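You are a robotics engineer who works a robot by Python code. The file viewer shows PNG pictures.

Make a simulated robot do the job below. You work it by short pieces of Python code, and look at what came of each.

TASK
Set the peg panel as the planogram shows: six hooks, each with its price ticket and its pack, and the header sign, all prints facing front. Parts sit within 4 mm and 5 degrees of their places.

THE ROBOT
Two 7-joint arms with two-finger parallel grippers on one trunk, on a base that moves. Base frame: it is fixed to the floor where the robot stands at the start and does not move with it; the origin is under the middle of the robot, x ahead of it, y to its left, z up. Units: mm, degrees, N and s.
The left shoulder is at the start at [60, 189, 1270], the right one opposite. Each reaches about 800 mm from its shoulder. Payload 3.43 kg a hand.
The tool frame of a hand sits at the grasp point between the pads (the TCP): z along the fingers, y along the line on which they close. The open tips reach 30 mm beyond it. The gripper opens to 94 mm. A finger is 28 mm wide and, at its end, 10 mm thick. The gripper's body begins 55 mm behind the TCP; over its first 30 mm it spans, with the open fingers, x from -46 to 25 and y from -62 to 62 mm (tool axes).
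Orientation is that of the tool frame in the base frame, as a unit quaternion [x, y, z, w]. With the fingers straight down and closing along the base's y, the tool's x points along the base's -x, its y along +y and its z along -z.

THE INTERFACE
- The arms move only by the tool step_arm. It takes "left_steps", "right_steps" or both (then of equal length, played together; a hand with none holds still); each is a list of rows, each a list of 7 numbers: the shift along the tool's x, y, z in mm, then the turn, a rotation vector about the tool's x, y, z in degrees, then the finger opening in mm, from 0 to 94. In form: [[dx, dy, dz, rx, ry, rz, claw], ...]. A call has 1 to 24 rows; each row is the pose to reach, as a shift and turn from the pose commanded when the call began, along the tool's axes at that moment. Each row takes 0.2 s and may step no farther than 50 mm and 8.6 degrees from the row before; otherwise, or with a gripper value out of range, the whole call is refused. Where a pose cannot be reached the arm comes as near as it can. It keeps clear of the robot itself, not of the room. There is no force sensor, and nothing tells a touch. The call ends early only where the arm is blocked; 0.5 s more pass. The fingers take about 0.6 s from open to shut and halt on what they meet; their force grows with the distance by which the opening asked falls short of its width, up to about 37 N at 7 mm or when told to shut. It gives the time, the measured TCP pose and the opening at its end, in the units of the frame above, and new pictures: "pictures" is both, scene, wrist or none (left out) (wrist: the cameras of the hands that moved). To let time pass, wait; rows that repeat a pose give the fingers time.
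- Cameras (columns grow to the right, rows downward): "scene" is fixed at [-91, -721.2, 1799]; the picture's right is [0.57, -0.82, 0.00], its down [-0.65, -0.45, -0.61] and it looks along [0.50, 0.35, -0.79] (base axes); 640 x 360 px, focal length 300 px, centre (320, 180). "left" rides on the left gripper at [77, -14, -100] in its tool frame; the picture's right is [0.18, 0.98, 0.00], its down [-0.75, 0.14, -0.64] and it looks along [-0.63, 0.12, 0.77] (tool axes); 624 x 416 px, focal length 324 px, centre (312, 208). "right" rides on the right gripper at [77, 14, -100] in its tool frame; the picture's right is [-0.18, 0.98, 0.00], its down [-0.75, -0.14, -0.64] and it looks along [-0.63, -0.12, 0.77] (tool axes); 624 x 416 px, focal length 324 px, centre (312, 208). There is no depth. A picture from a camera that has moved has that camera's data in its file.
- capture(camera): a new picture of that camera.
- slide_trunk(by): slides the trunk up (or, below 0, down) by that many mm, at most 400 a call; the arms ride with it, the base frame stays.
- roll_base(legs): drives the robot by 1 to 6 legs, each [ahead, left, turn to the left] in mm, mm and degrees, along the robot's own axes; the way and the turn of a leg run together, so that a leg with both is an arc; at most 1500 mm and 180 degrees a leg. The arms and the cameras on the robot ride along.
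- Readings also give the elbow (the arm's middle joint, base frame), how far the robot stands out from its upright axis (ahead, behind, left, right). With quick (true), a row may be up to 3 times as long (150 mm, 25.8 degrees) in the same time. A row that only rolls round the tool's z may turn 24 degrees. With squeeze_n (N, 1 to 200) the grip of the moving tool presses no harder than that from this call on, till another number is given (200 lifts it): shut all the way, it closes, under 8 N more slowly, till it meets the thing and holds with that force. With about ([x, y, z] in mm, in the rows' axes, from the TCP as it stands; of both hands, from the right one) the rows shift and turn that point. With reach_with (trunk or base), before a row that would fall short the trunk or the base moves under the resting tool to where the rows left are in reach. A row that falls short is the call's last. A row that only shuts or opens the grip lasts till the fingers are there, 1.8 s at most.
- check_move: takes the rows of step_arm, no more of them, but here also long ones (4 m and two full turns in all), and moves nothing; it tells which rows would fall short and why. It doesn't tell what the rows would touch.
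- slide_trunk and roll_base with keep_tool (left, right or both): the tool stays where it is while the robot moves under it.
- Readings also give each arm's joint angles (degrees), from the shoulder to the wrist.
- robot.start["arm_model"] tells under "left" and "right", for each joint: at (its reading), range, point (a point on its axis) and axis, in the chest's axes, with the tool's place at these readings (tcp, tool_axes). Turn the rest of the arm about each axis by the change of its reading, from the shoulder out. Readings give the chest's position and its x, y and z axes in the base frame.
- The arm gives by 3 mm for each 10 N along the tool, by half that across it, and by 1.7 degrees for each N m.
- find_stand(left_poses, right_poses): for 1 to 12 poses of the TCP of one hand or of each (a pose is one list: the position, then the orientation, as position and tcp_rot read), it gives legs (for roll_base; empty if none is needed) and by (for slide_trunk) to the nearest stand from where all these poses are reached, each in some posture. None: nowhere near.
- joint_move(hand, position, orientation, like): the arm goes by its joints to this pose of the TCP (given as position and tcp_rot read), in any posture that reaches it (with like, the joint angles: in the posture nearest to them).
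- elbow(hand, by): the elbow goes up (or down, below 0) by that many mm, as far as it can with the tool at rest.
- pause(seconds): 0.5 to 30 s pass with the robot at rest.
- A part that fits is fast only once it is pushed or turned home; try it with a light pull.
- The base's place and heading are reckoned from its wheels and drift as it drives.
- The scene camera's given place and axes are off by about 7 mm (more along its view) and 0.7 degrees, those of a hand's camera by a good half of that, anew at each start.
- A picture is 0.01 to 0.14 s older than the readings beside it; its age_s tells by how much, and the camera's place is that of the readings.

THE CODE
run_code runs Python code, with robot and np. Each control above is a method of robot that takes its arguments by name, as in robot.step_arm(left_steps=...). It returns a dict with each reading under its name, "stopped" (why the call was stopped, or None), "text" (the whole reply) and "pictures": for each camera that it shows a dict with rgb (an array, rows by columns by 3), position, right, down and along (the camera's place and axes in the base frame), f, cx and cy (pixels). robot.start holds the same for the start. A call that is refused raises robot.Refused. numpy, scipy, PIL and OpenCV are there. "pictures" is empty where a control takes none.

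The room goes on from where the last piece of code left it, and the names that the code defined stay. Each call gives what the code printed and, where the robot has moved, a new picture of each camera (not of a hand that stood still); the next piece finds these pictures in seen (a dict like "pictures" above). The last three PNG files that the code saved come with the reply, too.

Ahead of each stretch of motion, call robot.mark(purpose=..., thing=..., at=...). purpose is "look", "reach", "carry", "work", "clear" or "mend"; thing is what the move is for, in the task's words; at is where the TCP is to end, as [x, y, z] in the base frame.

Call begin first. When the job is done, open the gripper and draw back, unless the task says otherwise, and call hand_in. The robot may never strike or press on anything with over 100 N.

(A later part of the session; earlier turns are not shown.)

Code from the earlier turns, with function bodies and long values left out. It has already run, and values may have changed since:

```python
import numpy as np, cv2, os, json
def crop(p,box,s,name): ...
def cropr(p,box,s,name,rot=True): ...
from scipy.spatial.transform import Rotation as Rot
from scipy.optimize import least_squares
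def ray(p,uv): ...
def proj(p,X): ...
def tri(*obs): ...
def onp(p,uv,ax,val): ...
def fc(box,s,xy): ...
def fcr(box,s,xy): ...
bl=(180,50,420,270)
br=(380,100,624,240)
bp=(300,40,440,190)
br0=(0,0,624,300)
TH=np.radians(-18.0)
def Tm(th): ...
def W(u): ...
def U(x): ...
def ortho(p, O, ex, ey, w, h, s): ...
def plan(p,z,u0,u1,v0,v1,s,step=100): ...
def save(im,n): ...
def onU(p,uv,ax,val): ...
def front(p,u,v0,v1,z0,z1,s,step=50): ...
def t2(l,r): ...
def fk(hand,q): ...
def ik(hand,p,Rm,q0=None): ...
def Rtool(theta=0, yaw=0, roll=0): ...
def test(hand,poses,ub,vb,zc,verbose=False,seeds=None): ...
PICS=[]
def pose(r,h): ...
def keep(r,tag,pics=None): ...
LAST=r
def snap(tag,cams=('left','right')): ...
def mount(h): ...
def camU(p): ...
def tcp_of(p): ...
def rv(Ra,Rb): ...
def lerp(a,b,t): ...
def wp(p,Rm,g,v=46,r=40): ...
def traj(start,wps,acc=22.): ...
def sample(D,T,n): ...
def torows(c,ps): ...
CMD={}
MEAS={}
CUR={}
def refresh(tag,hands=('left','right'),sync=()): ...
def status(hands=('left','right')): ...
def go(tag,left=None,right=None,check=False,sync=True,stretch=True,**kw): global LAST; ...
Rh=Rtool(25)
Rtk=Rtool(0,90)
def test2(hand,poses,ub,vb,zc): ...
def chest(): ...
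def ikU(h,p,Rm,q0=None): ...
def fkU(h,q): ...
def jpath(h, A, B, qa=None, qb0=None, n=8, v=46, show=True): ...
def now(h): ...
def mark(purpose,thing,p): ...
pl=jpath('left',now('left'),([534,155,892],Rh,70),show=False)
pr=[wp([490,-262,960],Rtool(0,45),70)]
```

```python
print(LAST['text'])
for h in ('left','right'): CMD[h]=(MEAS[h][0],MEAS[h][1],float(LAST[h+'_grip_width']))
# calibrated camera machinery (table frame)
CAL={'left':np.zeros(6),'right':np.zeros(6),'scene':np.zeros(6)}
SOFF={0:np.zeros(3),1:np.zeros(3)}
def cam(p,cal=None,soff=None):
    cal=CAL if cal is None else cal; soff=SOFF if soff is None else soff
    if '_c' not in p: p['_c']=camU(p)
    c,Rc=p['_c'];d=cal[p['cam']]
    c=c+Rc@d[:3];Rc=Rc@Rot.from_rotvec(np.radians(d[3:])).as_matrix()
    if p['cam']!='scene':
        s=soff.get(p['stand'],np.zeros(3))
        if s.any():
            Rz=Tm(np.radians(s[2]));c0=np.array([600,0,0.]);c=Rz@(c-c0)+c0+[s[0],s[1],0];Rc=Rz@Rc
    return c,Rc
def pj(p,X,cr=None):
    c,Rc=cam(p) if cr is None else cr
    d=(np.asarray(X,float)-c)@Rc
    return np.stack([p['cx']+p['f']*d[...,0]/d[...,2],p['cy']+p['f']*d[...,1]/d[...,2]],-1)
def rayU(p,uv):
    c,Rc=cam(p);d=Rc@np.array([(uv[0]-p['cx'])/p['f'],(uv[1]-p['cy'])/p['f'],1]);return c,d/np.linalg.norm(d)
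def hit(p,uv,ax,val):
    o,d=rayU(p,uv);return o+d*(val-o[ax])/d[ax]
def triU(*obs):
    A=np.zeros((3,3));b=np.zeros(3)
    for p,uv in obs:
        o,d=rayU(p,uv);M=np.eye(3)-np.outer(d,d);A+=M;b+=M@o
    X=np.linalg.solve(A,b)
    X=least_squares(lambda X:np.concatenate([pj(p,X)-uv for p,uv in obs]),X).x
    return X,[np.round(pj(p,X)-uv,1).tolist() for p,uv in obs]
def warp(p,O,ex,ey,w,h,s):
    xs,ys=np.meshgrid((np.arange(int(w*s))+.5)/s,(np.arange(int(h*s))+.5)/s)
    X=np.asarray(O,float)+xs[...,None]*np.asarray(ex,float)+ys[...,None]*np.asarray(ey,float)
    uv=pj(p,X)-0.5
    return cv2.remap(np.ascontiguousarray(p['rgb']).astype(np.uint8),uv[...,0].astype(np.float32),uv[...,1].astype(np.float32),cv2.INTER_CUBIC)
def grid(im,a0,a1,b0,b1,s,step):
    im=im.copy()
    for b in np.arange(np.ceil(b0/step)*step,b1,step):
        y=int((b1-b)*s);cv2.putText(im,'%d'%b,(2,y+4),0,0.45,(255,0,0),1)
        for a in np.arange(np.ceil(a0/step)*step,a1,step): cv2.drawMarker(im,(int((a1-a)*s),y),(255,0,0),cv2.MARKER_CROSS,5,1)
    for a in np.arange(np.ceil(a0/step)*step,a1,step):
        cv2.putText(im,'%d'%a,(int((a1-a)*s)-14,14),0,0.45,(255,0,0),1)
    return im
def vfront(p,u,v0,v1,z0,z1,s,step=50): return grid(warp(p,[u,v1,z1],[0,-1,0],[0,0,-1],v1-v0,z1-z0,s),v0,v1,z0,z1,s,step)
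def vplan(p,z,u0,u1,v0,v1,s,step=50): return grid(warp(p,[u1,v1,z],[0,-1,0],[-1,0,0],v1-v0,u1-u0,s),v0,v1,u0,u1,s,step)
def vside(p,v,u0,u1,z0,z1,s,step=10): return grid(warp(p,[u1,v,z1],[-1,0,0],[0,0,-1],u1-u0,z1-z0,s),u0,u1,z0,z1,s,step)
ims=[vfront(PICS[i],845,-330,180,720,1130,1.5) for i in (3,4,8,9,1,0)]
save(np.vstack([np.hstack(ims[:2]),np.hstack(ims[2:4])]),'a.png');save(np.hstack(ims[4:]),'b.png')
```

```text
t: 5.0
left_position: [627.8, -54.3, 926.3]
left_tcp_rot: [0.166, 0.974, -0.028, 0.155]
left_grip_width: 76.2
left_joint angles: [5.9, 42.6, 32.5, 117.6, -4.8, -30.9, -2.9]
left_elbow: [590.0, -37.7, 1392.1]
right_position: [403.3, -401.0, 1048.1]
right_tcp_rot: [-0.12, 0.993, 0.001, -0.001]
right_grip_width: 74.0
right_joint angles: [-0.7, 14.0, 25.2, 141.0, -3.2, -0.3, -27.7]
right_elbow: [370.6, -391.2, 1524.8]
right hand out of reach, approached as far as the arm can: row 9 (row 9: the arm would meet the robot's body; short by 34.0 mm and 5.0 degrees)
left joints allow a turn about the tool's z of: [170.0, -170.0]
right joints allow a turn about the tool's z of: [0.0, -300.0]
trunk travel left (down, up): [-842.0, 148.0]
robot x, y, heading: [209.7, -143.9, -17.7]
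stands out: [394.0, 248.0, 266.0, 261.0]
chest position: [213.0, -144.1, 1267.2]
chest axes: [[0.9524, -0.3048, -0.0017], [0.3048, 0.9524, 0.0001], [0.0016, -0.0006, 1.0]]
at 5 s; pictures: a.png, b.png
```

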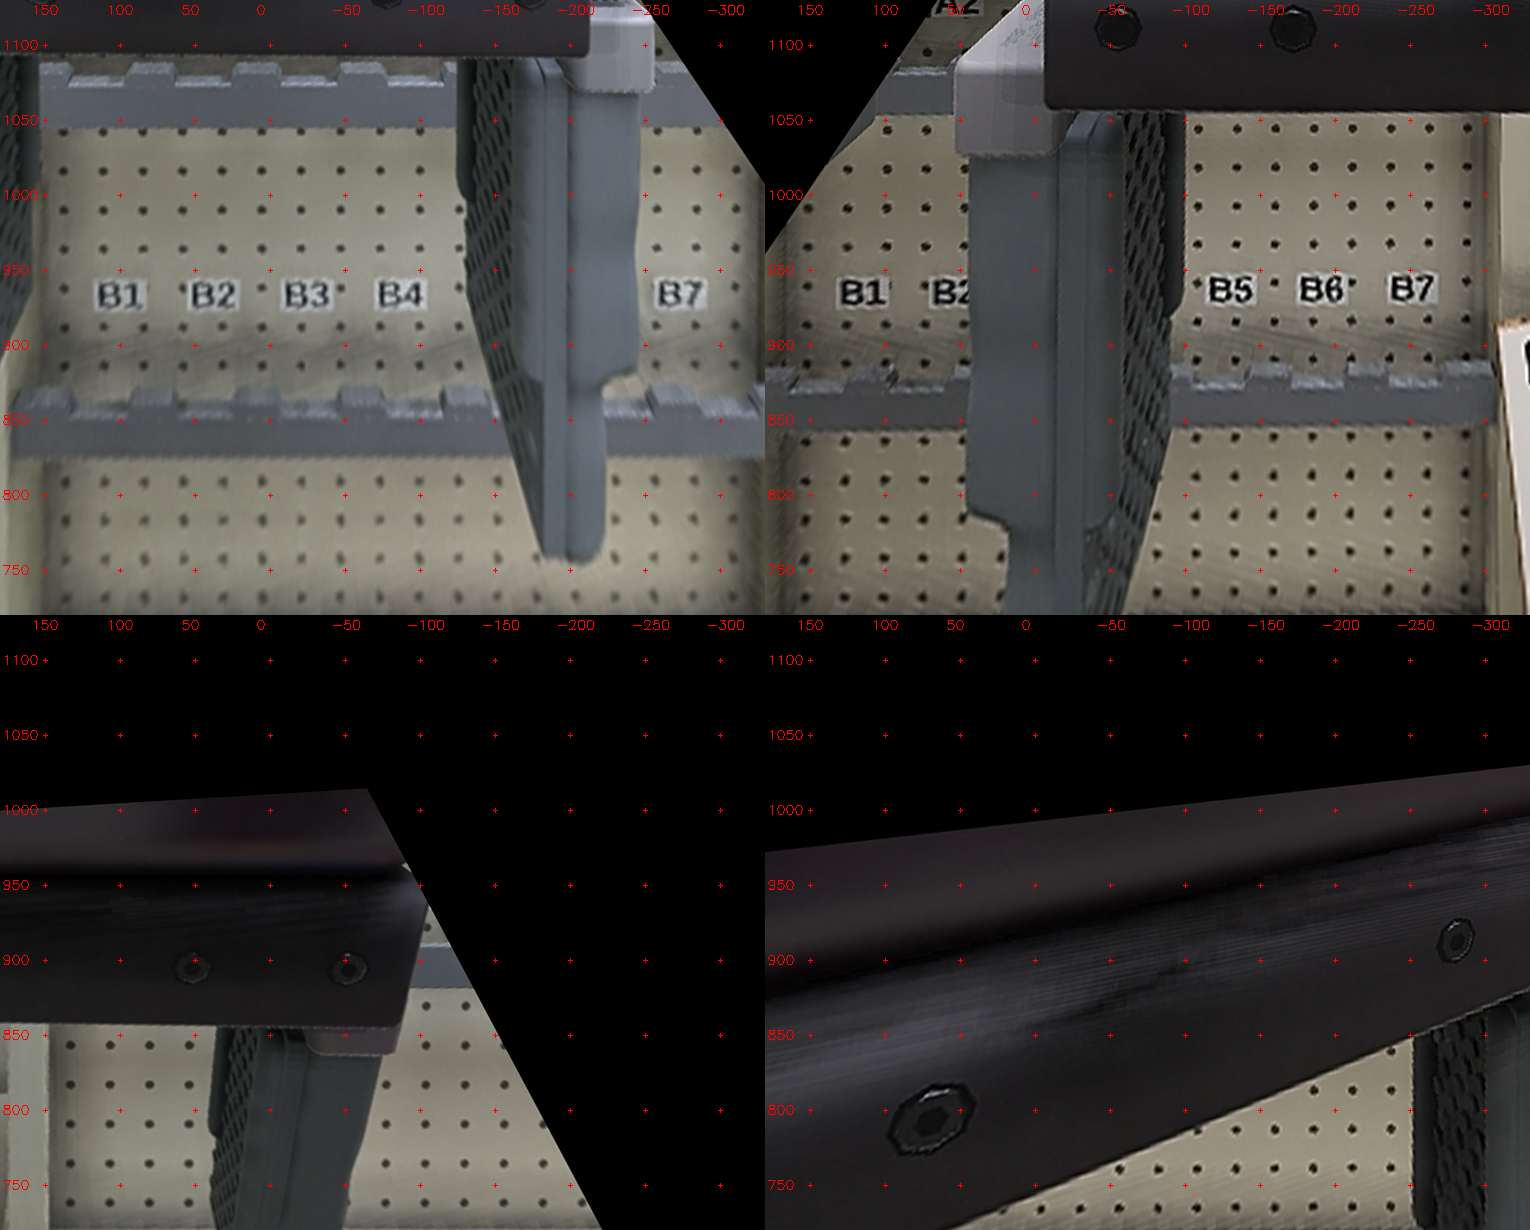

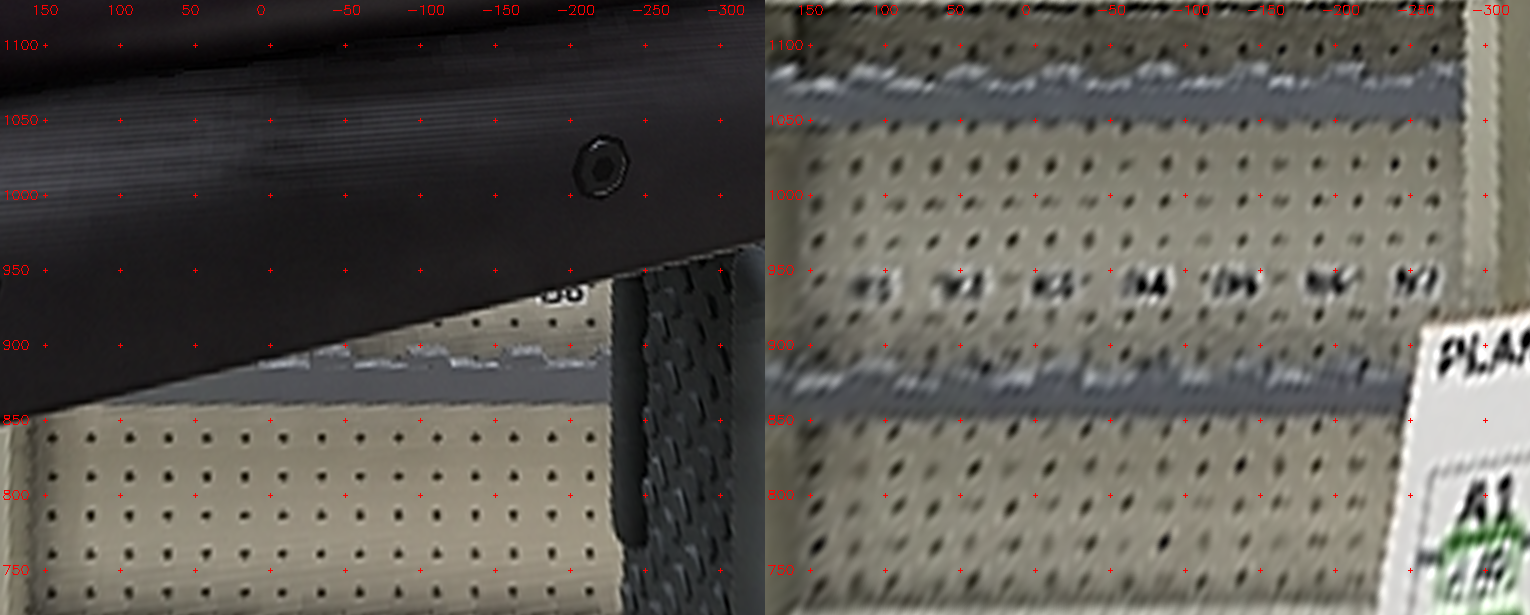

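```python
from scipy import ndimage as ndi
def blobs(p,u=840,s=2.0):
    v1,z1,w,h=170,1170,490,450
    im=warp(p,[u,v1,z1],[0,-1,0],[0,0,-1],w,h,s).astype(float);g=im.mean(2)
    bg=cv2.medianBlur(g.astype(np.uint8),int(14*s)|1).astype(float)
    bgc=cv2.medianBlur(im.astype(np.uint8),int(14*s)|1).astype(float)
    d=(bg-cv2.GaussianBlur(g,(0,0),1.0*s))/(bg+1)
    mx=(d==ndi.maximum_filter(d,int(12*s)))&(d>0.12)&(bg>55)&(bgc[...,0]>bgc[...,2]+5)
    out=[];k=int(8*s);yy,xx=np.mgrid[-k:k+1,-k:k+1];rr=np.hypot(xx,yy)/s
    for y,x in zip(*np.nonzero(mx)):
        if y<k or x<k or y>=g.shape[0]-k or x>=g.shape[1]-k: continue
        pa=g[y-k:y+k+1,x-k:x+k+1];ring=pa[(rr>6.5)&(rr<=8)]
        if ring.std()/ring.mean()>0.07: continue
        wv=np.clip(np.median(ring)-pa,0,None)*(rr<6);wv=np.clip(wv-0.25*wv.max(),0,None)
        cx=x+(wv*xx).sum()/wv.sum()+.5;cy=y+(wv*yy).sum()/wv.sum()+.5
        out.append([u,v1-cx/s,z1-cy/s])
    out=np.array(out).reshape(-1,3)
    return out,pj(p,out)
for i in (0,1,3,4,8,9):
    X,uv=blobs(PICS[i]);print(i,len(X))
    print(np.sort(X[:,1]).round(0)[::3]);print(np.sort(X[:,2]).round(0)[::3])
```

```text
0 70
[-301. -244. -242. -218. -193. -167. -166. -143. -141. -117. -116.  -91.  -67.  -64.  -41.  -39.  -13.   12.   25.   38.   64.  111.  115.  152.]
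[ 771.  775.  776.  800.  823.  825.  827.  926.  949.  951.  975.  975.  976.  976.  977. 1001. 1001. 1002. 1025. 1025. 1026. 1027. 1101. 1159.]
1 64
[-213. -212. -187. -187. -162. -137. -136. -111. -111.  -86.  -60.  -60.  -35.   -9.   -9.   16.   41.   41.   67.   92.  118.  118.]
[740. 740. 765. 766. 766. 766. 766. 791. 791. 791. 792. 792. 817. 817. 817. 817. 842. 842. 843. 843. 843. 919.]
3 112
[-280. -279. -278. -254. -253. -252. -226. -149. -149. -124. -124.  -98.  -98.  -98.  -72.  -72.  -72.  -47.  -46.  -21.  -21.  -21.    5.    5.
    5.   30.   31.   31.   56.   57.   57.   82.   82.   83.  108.  109.  134.  146.]
[ 742.  742.  743.  743.  768.  768.  768.  768.  769.  793.  793.  793.  794.  818.  818.  819.  819.  819.  894.  895.  895.  895.  919.  920.
  920.  945.  971.  971.  971.  972.  996.  996.  996.  997. 1022. 1022. 1022. 1022.]
4 83
[-263. -262. -261. -237. -236. -212. -211. -210. -186. -186. -185. -161. -160. -136. -136. -134. -111. -110. -109.   45.   68.   69.   70.   94.
   96.  120.  121.  122.]
[ 766.  766.  769.  770.  791.  794.  795.  796.  817.  820.  821.  894.  897.  921.  947.  971.  972.  973.  996.  997.  998. 1022. 1023. 1023.
 1024. 1048. 1048. 1049.]
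8 32
[-178. -152. -126. -126. -101. -100.  -74.   55.   81.   81.  107.]
[742. 742. 768. 768. 794. 794. 794. 819. 820. 845. 871.]
9 15
[-238. -213. -187. -161. -110.]
[739. 765. 766. 791. 792.]
at 5 s; pictures: none, as the robot has not moved
```

```python
HOBS=[]  # (pic id, col,row, u,v)
def add_holes(i,v0=None,z0=742,u=840,pitch=25.55,tol=5):
    X,uv=blobs(PICS[i],u);n=0
    for x,w in zip(X,uv):
        c=(v0-x[1])/pitch;r_=(x[2]-z0)/pitch
        if abs(c-round(c))*pitch<tol and abs(r_-round(r_))*pitch<tol and 0<=round(c)<=17 and round(r_) in (0,1,2,3,4,5,6,7,9,10,11,12,13,14,15):
            HOBS.append((i,round(c),round(r_),w[0],w[1]));n+=1
    print('holes',i,n)
for i,v0,z0 in ((0,140,747),(1,143.5,740),(3,134,742),(4,147,743),(8,132,742),(9,146,740)): add_holes(i,v0,z0)
POBS={}  # name -> {pic id: uv}
def match_planar(name,ids,O,ex,ey,w,h,s=2,half=14,search=14,nmax=25,thr=0.85,blur=None):
    ex=np.array(ex,float);ey=np.array(ey,float);O=np.array(O,float)
    G=[warp(PICS[i],O,ex,ey,w,h,s).astype(np.float32).mean(2) for i in ids]
    G=[cv2.GaussianBlur(g,(0,0),s*(blur or 1.5)) for g in G]
    k=int(half*s);m=int(search*s);cnt={i:0 for i in ids}
    ref=G[0];mask=np.zeros(ref.shape,np.uint8);mask[k+m:-k-m,k+m:-k-m]=1
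    pts=cv2.goodFeaturesToTrack(ref,nmax,0.05,k*1.5,mask=mask,blockSize=k)
    for j,(x,y) in enumerate(pts.reshape(-1,2).astype(int)):
        T=ref[y-k:y+k+1,x-k:x+k+1];o={ids[0]:pj(PICS[ids[0]],O+ex*(x+.5)/s+ey*(y+.5)/s)}
        for i,g in zip(ids[1:],G[1:]):
            c=cv2.matchTemplate(g[y-k-m:y+k+m+1,x-k-m:x+k+m+1],T,cv2.TM_CCOEFF_NORMED);a,b=np.unravel_index(c.argmax(),c.shape)
            if c.max()<thr or a in(0,2*m) or b in(0,2*m): continue
            db=.5*(c[a,b-1]-c[a,b+1])/(c[a,b-1]-2*c[a,b]+c[a,b+1]);da=.5*(c[a-1,b]-c[a+1,b])/(c[a-1,b]-2*c[a,b]+c[a+1,b])
            o[i]=pj(PICS[i],O+ex*(x+.5+b+db-m)/s+ey*(y+.5+a+da-m)/s);cnt[i]+=1
        if len(o)>1: POBS['%s%d'%(name,j)]=o
    print(name,cnt);return G
TL=np.array([787.6,-296.5,980.7]);TR=np.array([838.8,-710.4,985.4]);BL=np.array([645,-314,725.7])
ex=(TR-TL)/np.linalg.norm(TR-TL);ey=BL-TL;ey-=ex*(ey@ex);ey/=np.linalg.norm(ey)
G1=match_planar('pl',[4,1,9,0],TL-20*ex-20*ey,ex,ey,460,340,nmax=60,thr=0.88,blur=2)
G2=match_planar('sg',[2,3,8,0],[760,540,830],[0,-1,0],[0,0,-1],340,110,half=12,search=12,nmax=14,blur=2)
save(np.vstack([np.hstack(G1[:2]),np.hstack(G1[2:])]).astype(np.uint8),'a.png');save(np.vstack(G2).astype(np.uint8),'b.png')
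```

```text
holes 0 63
holes 1 64
holes 3 110
holes 4 82
holes 8 32
holes 9 15
pl {4: 0, 1: 34, 9: 17, 0: 53}
sg {2: 0, 3: 0, 8: 4, 0: 9}
at 5 s; pictures: a.png, b.png
```

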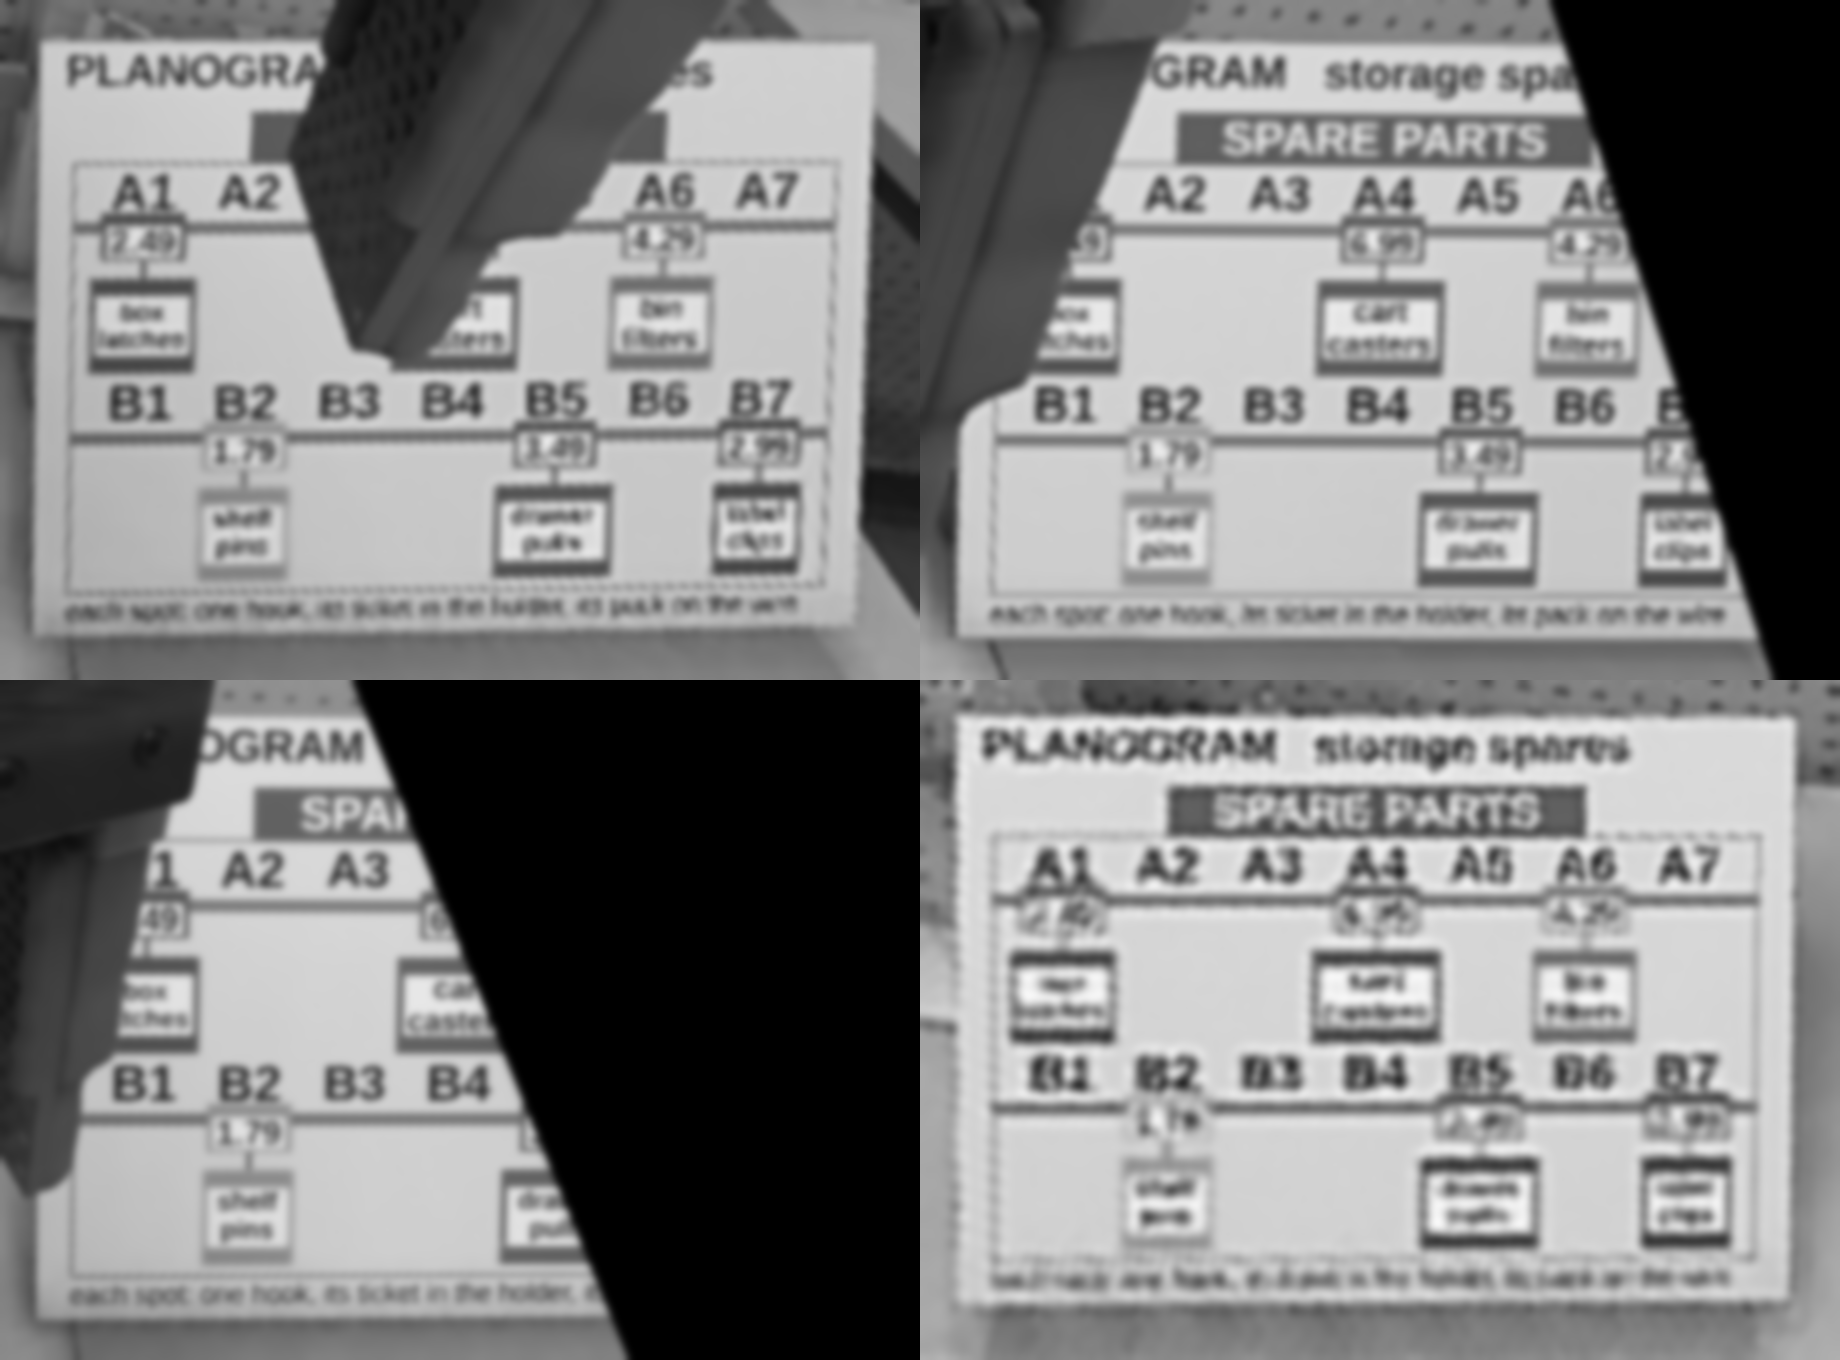

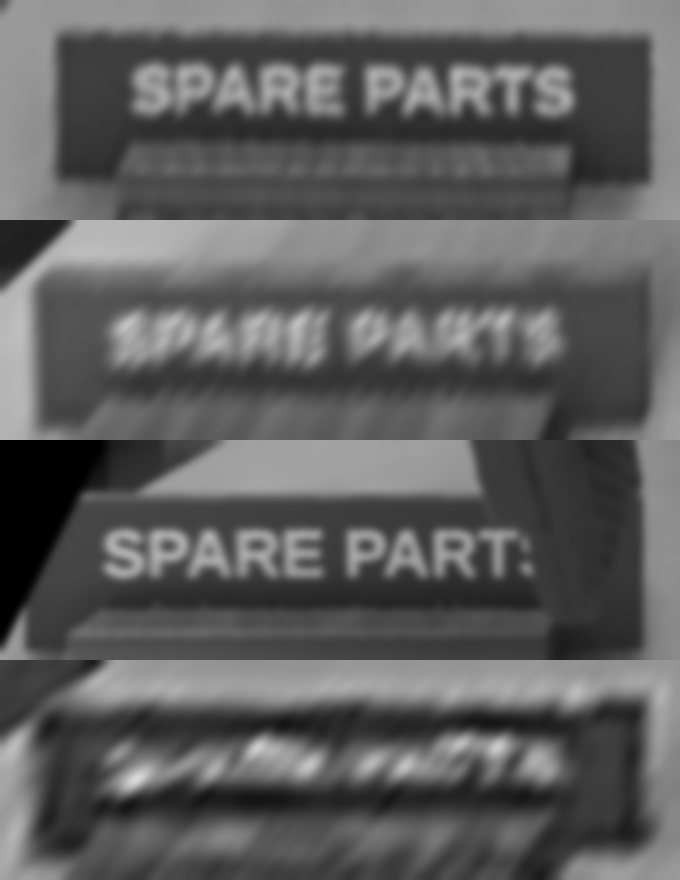

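```python
for k in [k for k in POBS if k.startswith('sg')]: del POBS[k]
G2=match_planar('sg',[8,2,3],[750,540,840],[0,-1,0],[0,0,-1],340,120,half=14,search=18,nmax=14,blur=2,thr=0.8)
c25=lambda xy: fcr(br0,2.5,xy)
POBS['footFL']={0:fc(bp,9,(133,868)),2:fcr(bl,6,(1228,497)),1:fcr(br,6,(1402,160)),3:c25((587,494)),4:c25((178,522)),8:c25((736,411))}
POBS['signBR']={2:fcr(bl,6,(1108,490)),1:fcr(br,6,(1290,183)),3:c25((522,512)),4:c25((108,561)),8:c25((634,421))}
POBS['postTF']={2:fcr(bl,6,(1295,965)),1:fcr(br,6,(1385,492)),9:c25((170,246))}
from scipy.sparse import lil_matrix
GRID=np.array([838,140,742,0,25.4])
def holeX(g,c,r_):
    a=np.radians(g[3]);d=-np.asarray(c)*g[4]
    return np.stack([g[0]-np.sin(a)*d,g[1]+np.cos(a)*d,g[2]+np.asarray(r_)*g[4]],-1)
PTS={}
def BA(pitch_prior=None,verbose=True,extra=None):
    global GRID
    names=list(POBS)
    for n in names:
        if n not in PTS: PTS[n]=triU(*[(PICS[i],np.array(uv)) for i,uv in POBS[n].items()])[0]
    stands=sorted({p['stand'] for p in PICS}-{1})
    H=np.array(HOBS);ids=sorted({int(i) for i in H[:,0]}|{i for n in names for i in POBS[n]})
    per={i:([j for j,n in enumerate(names) if i in POBS[n]],np.array([POBS[n][i] for n in names if i in POBS[n]]).reshape(-1,2),H[H[:,0]==i]) for i in ids}
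    x0=np.concatenate([CAL['left'],CAL['right'],CAL['scene'],GRID]+[SOFF.get(s,np.zeros(3)) for s in stands]+[PTS[n] for n in names])
    n0=23+3*len(stands)
    def un(x): return {'left':x[:6],'right':x[6:12],'scene':x[12:18]},x[18:23],{s:x[23+3*k:26+3*k] for k,s in enumerate(stands)},x[n0:].reshape(-1,3)
    def res(x,split=False):
        cal,g,so,X=un(x);out={}
        for i in ids:
            p=PICS[i];cr=cam(p,cal,so);js,uv,h=per[i]
            out[i]=np.r_[((pj(p,X[js],cr)-uv)/0.4).ravel(),((pj(p,holeX(g,h[:,1],h[:,2]),cr)-h[:,3:])/0.4).ravel()]
        if split: return out
        pri=[x[0:3]/3,x[3:6]/.4,x[6:9]/3,x[9:12]/.4,x[12:15]/7,x[15:18]/.7,x[23:n0]/np.tile([10,10,1.],len(stands))]
        if pitch_prior: pri.append([(g[4]-pitch_prior)/0.02])
        if extra: pri.append(extra(cal))
        return np.concatenate(list(out.values())+pri)
    r=least_squares(res,x0,loss='soft_l1',f_scale=1.5,x_scale='jac',max_nfev=30)
    cal,g,so,X=un(r.x);CAL.update({k:v.copy() for k,v in cal.items()});GRID=g.copy();SOFF.update(so)
    for n,x in zip(names,X): PTS[n]=x
    sd=np.sqrt(np.diag(np.linalg.pinv(r.jac.T@r.jac)))
    if verbose:
        for k,o in (('left',0),('right',6),('scene',12)): print(k,CAL[k],'+-',sd[o:o+6])
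        print('grid',GRID,sd[18:23],'soff',SOFF)
        print({i:round(float(np.sqrt(np.mean(v**2)))*.4,2) for i,v in res(r.x,True).items()})
import time;t=time.time();BA();print(time.time()-t)
print({n:PTS[n] for n in ('footFL','signBR','postTF')})
```

```text
sg {8: 0, 2: 7, 3: 0}
left [ 2.32  9.45  3.33  0.48  0.43 -0.21] +- [0.74 0.74 1.13 0.04 0.09 0.1 ]
right [-2.59  4.62 -5.37 -0.19 -0.32 -0.05] +- [0.62 0.71 0.96 0.04 0.1  0.11]
scene [ -4.41  -8.34 -12.25  -0.34   0.16   0.06] +- [2.81 2.74 1.82 0.11 0.14 0.13]
grid [839.9  138.65 749.38   0.48  25.42] [1.02 1.04 0.91 0.14 0.01] soff {0: array([-1.95,  0.89,  0.33]), 1: array([0., 0., 0.])}
{0: 0.13, 1: 0.17, 2: 0.36, 3: 0.1, 4: 0.09, 8: 0.21, 9: 0.07}
12.985227108001709
{'footFL': array([786.27, 183.26, 724.84]), 'signBR': array([761.86, 223.88, 732.42]), 'postTF': array([573.79, 114.58, 811.91])}
at 5 s; pictures: none, as the robot has not moved
```

```python
def zoom(p,cx,cy,hw,hh,s,gamma=1.0,pts=None,lines=None,step=10):
    x0,y0=int(cx-hw),int(cy-hh)
    xs,ys=np.meshgrid(x0+(np.arange(2*hw*s)+.5)/s-.5,y0+(np.arange(2*hh*s)+.5)/s-.5)
    im=cv2.remap(np.ascontiguousarray(p['rgb']).astype(np.uint8),xs.astype(np.float32),ys.astype(np.float32),cv2.INTER_CUBIC)
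    if gamma!=1: im=(255*(im/255.)**gamma).astype(np.uint8)
    im=np.ascontiguousarray(im)
    for x in range(-(-x0//step)*step,x0+2*hw,step):
        cv2.putText(im,str(x),((x-x0)*s-12,12),0,0.4,(255,0,0),1)
        for y in range(-(-y0//step)*step,y0+2*hh,step): cv2.drawMarker(im,((x-x0)*s,(y-y0)*s),(255,0,0),cv2.MARKER_CROSS,5,1)
    for y in range(-(-y0//step)*step,y0+2*hh,step): cv2.putText(im,str(y),(0,(y-y0)*s+4),0,0.4,(255,0,0),1)
    f=lambda q:(int(round(((q[0]-x0)*s-.5)*16)),int(round(((q[1]-y0)*s-.5)*16)))
    for q in (pts if pts is not None else []): cv2.circle(im,f(q),48,(0,255,0),1,cv2.LINE_AA,4)
    for a,b in (lines if lines is not None else []): cv2.line(im,f(a),f(b),(0,255,0),1,cv2.LINE_AA,4)
    return im
save(np.vstack([np.hstack([zoom(PICS[2],175,145,45,50,8,.6),zoom(PICS[2],420,190,45,50,8,.6)]),np.hstack([zoom(PICS[1],205,195,45,50,8,.6),zoom(PICS[1],445,155,45,50,8,.6)])]),'a.png')
save(np.vstack([np.hstack([zoom(PICS[3],175,145,45,50,8,.6),zoom(PICS[3],420,190,45,50,8,.6)]),np.hstack([zoom(PICS[4],205,195,45,50,8,.6),zoom(PICS[4],445,155,45,50,8,.6)])]),'b.png')
```

```text
at 5 s; pictures: a.png, b.png
```

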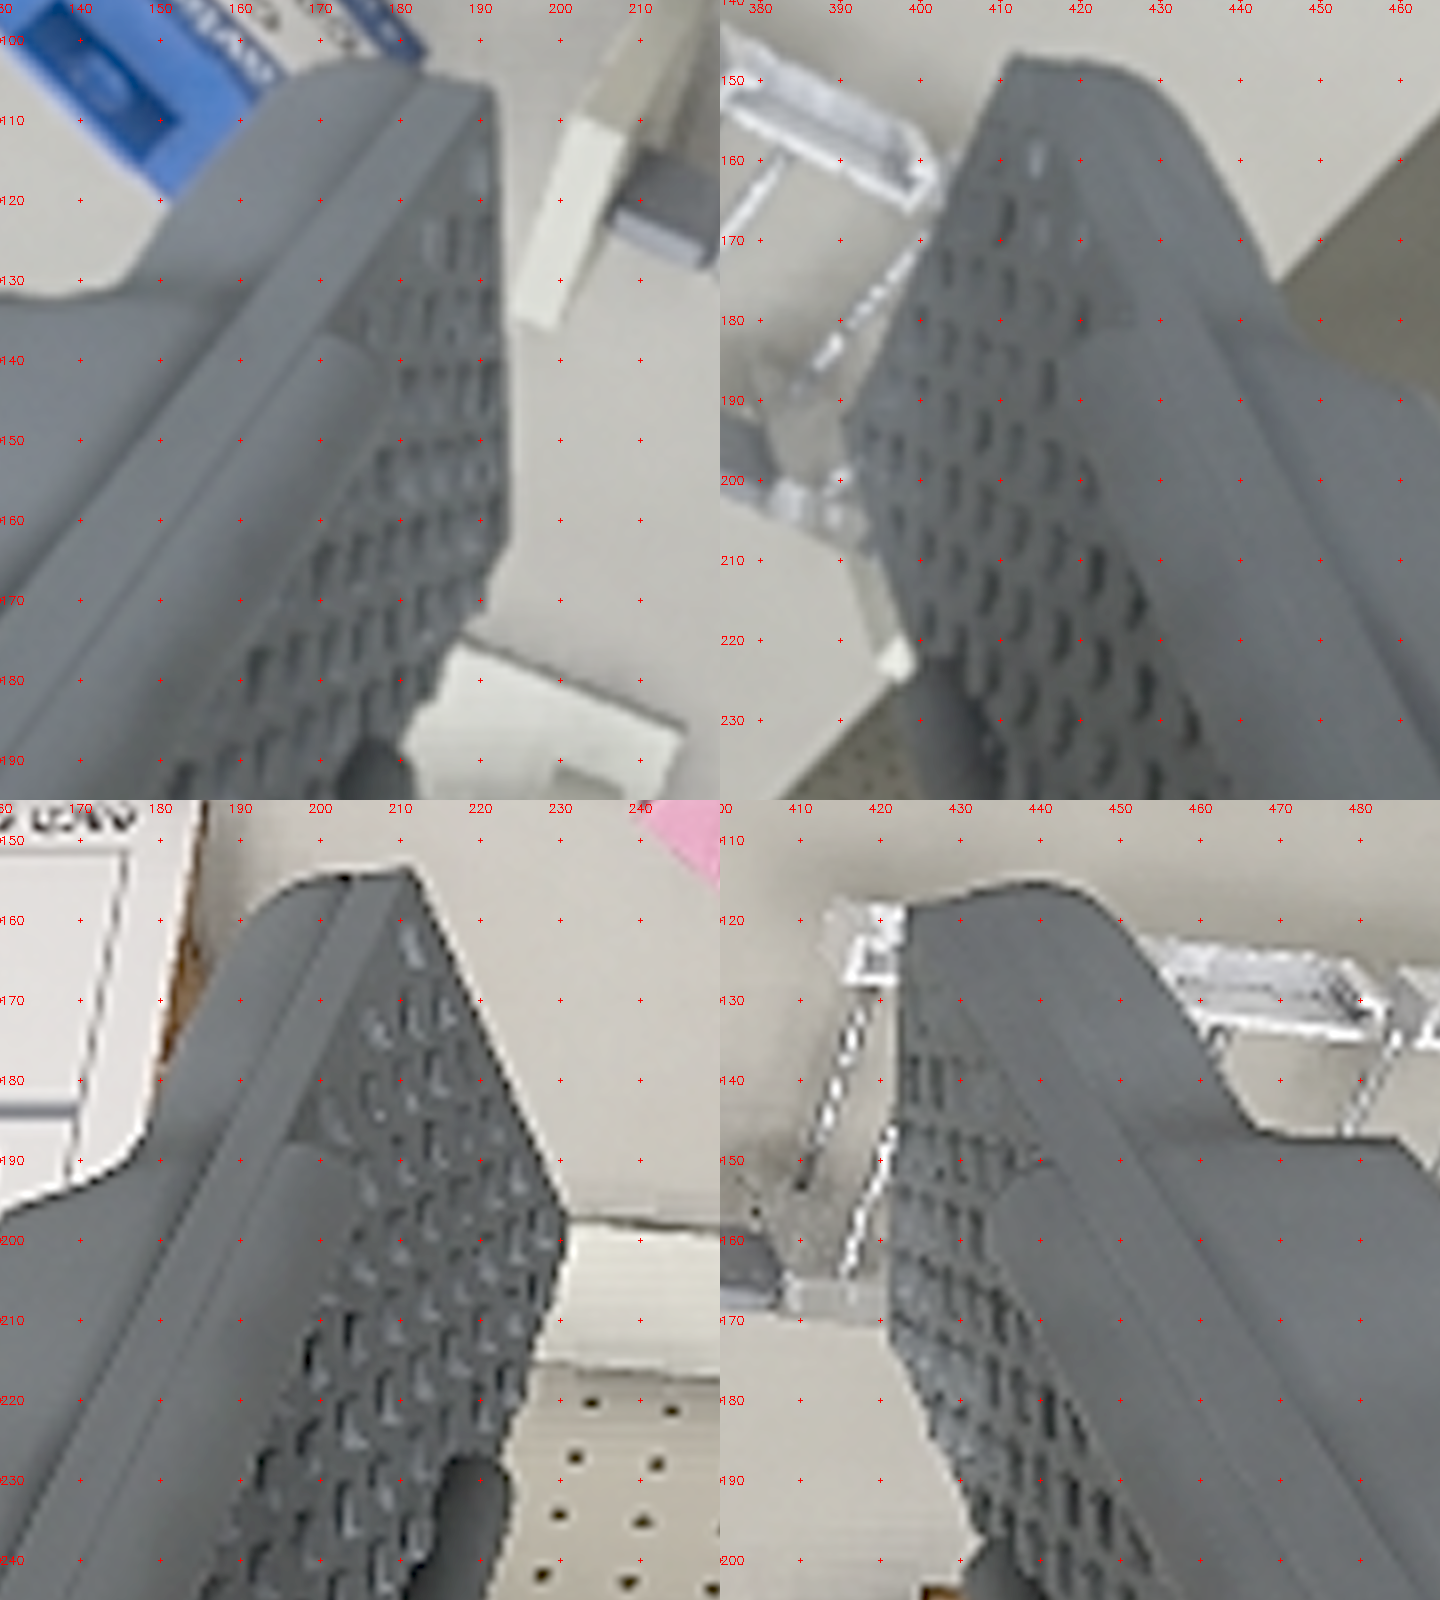

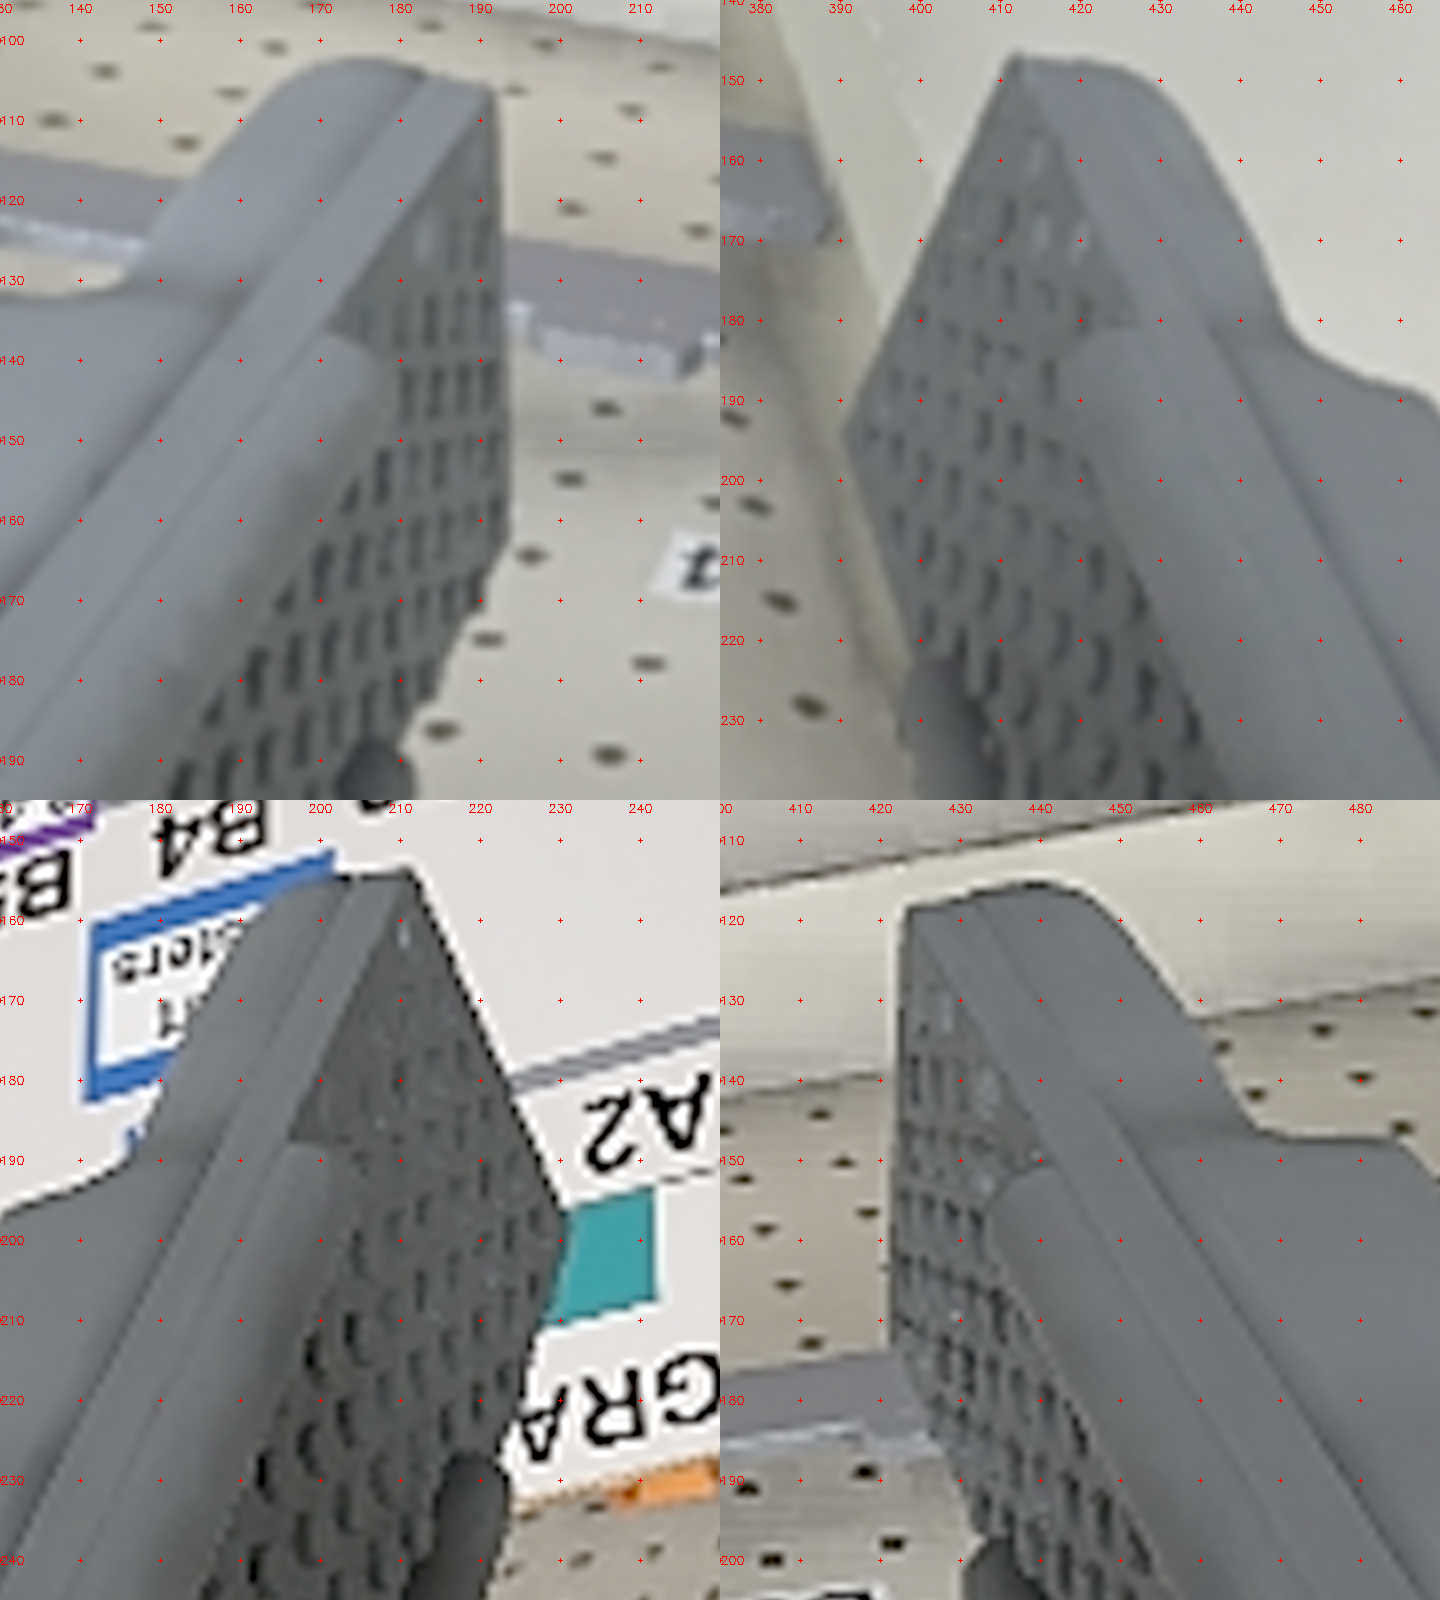

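```python
TIPS={'left':[(191.8,106.0),(193.8,161.5),(411.5,146.7),(390.3,193.5)],'right':[(211.5,153.4),(231.0,198.0),(423.0,118.4),(421.2,172.5)]}
def camT(h,cal=None):
    cal=CAL if cal is None else cal
    t,Rm=mount(h);d=cal[h]
    return t+Rm@d[:3],Rm@Rot.from_rotvec(np.radians(d[3:])).as_matrix()
PI=dict(cx=312,cy=208,f=324.)
def pjT(h,X,cal=None): return pj(PI,X,camT(h,cal))
def hitT(h,uv,ax,val):
    c,Rc=camT(h);d=Rc@np.array([(uv[0]-312)/324,(uv[1]-208)/324,1]);return c+d*(val-c[ax])/d[ax]
for h in TIPS:
    print(h,camT(h)[0]);print(np.array([hitT(h,uv,1,y) for uv,y in zip(TIPS[h],(-47.1,-47.1,47.1,47.1))]))
    for a,b in ((0,2),(1,3)):
        r=least_squares(lambda x:np.r_[pjT(h,[x[0],x[1]-47.1,x[2]])-TIPS[h][a],pjT(h,[x[0],x[1]+47.1,x[2]])-TIPS[h][b]],[0,0,30.]);print('  pair',r.x,r.fun)
```

```text
left [  68.2   -10.39 -103.5 ]
[[  9.91 -47.1   21.49]
 [-15.73 -47.1   21.05]
 [  7.53  47.1   25.4 ]
 [-19.66  47.1   26.27]]
  pair [ 8.55 -0.75 23.87] [-0.1   0.57  0.11 -0.62]
  pair [-18.05  -0.96  24.21] [-0.05  0.34  0.06 -0.36]
right [  77.37   11.84 -107.09]
[[ 12.34 -47.1   19.91]
 [-13.31 -47.1   19.54]
 [  9.07  47.1   25.4 ]
 [-19.49  47.1   25.51]]
  pair [11.09 -0.97 21.88] [ 0.08  0.47 -0.07 -0.44]
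  pair [-15.75  -1.17  21.56] [ 0.23  1.56 -0.22 -1.45]
at 5 s; pictures: none, as the robot has not moved
```

```python
def tipres(cal,ret=False):
    def f(x):
        hw,xw,zt=x
        X=np.array([[xw,-hw,zt],[-xw,-hw,zt],[xw,hw,zt],[-xw,hw,zt]])
        return np.concatenate([((pjT(h,X,cal)-TIPS[h])/0.7).ravel() for h in TIPS]+[[(hw-47.1)/1.0,(xw-14)/.7,(zt-30)/.7]])
    x=np.array([47.1,14,30.])
    for _ in range(2):
        r0=f(x);J=np.array([(f(x+e*1e-3)-r0)/1e-3 for e in np.eye(3)]).T;x=x-np.linalg.lstsq(J,r0,rcond=None)[0]
    if ret: print('tip model',x,f(x)*.7)
    return f(x)
BA(pitch_prior=25.4,extra=tipres);tipres(CAL,True)
print({n:PTS[n] for n in ('footFL','signBR','postTF')},camT('left')[0],camT('right')[0])
save(np.vstack([vfront(PICS[3],808,-330,180,880,1140,3,20),vfront(PICS[4],808,-330,180,880,1140,3,20)]),'a.png')
```

```text
left [ 3.46  7.19  2.1   0.41  0.58 -0.38] +- [0.22 0.62 0.73 0.03 0.06 0.06]
right [-2.49  3.36 -5.22 -0.21 -0.15 -0.26] +- [0.25 0.6  0.7  0.03 0.05 0.05]
scene [ -2.87  -6.97 -12.75  -0.32   0.02  -0.18] +- [2.6  2.69 1.54 0.11 0.12 0.08]
grid [837.46 140.52 748.65   0.72  25.42] [0.55 0.37 0.73 0.08 0.01] soff {0: array([-2.84,  0.14,  0.32]), 1: array([0., 0., 0.])}
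{0: 0.13, 1: 0.17, 2: 0.34, 3: 0.14, 4: 0.11, 8: 0.21, 9: 0.09}
tip model [46.11 13.02 21.17] [-0.51 -0.97 -0.34 -0.27  0.81 -1.09  0.91 -0.17  1.01 -0.9   1.09 -0.67 -0.35 -0.74 -0.45 -2.9  -0.69 -0.98 -8.83]
{'footFL': array([783.71, 184.96, 724.08]), 'signBR': array([759.06, 225.29, 731.75]), 'postTF': array([571.24, 115.05, 811.04])} [  70.89   -9.73 -103.  ] [  78.21   12.09 -106.16]
at 5 s; pictures: a.png
```

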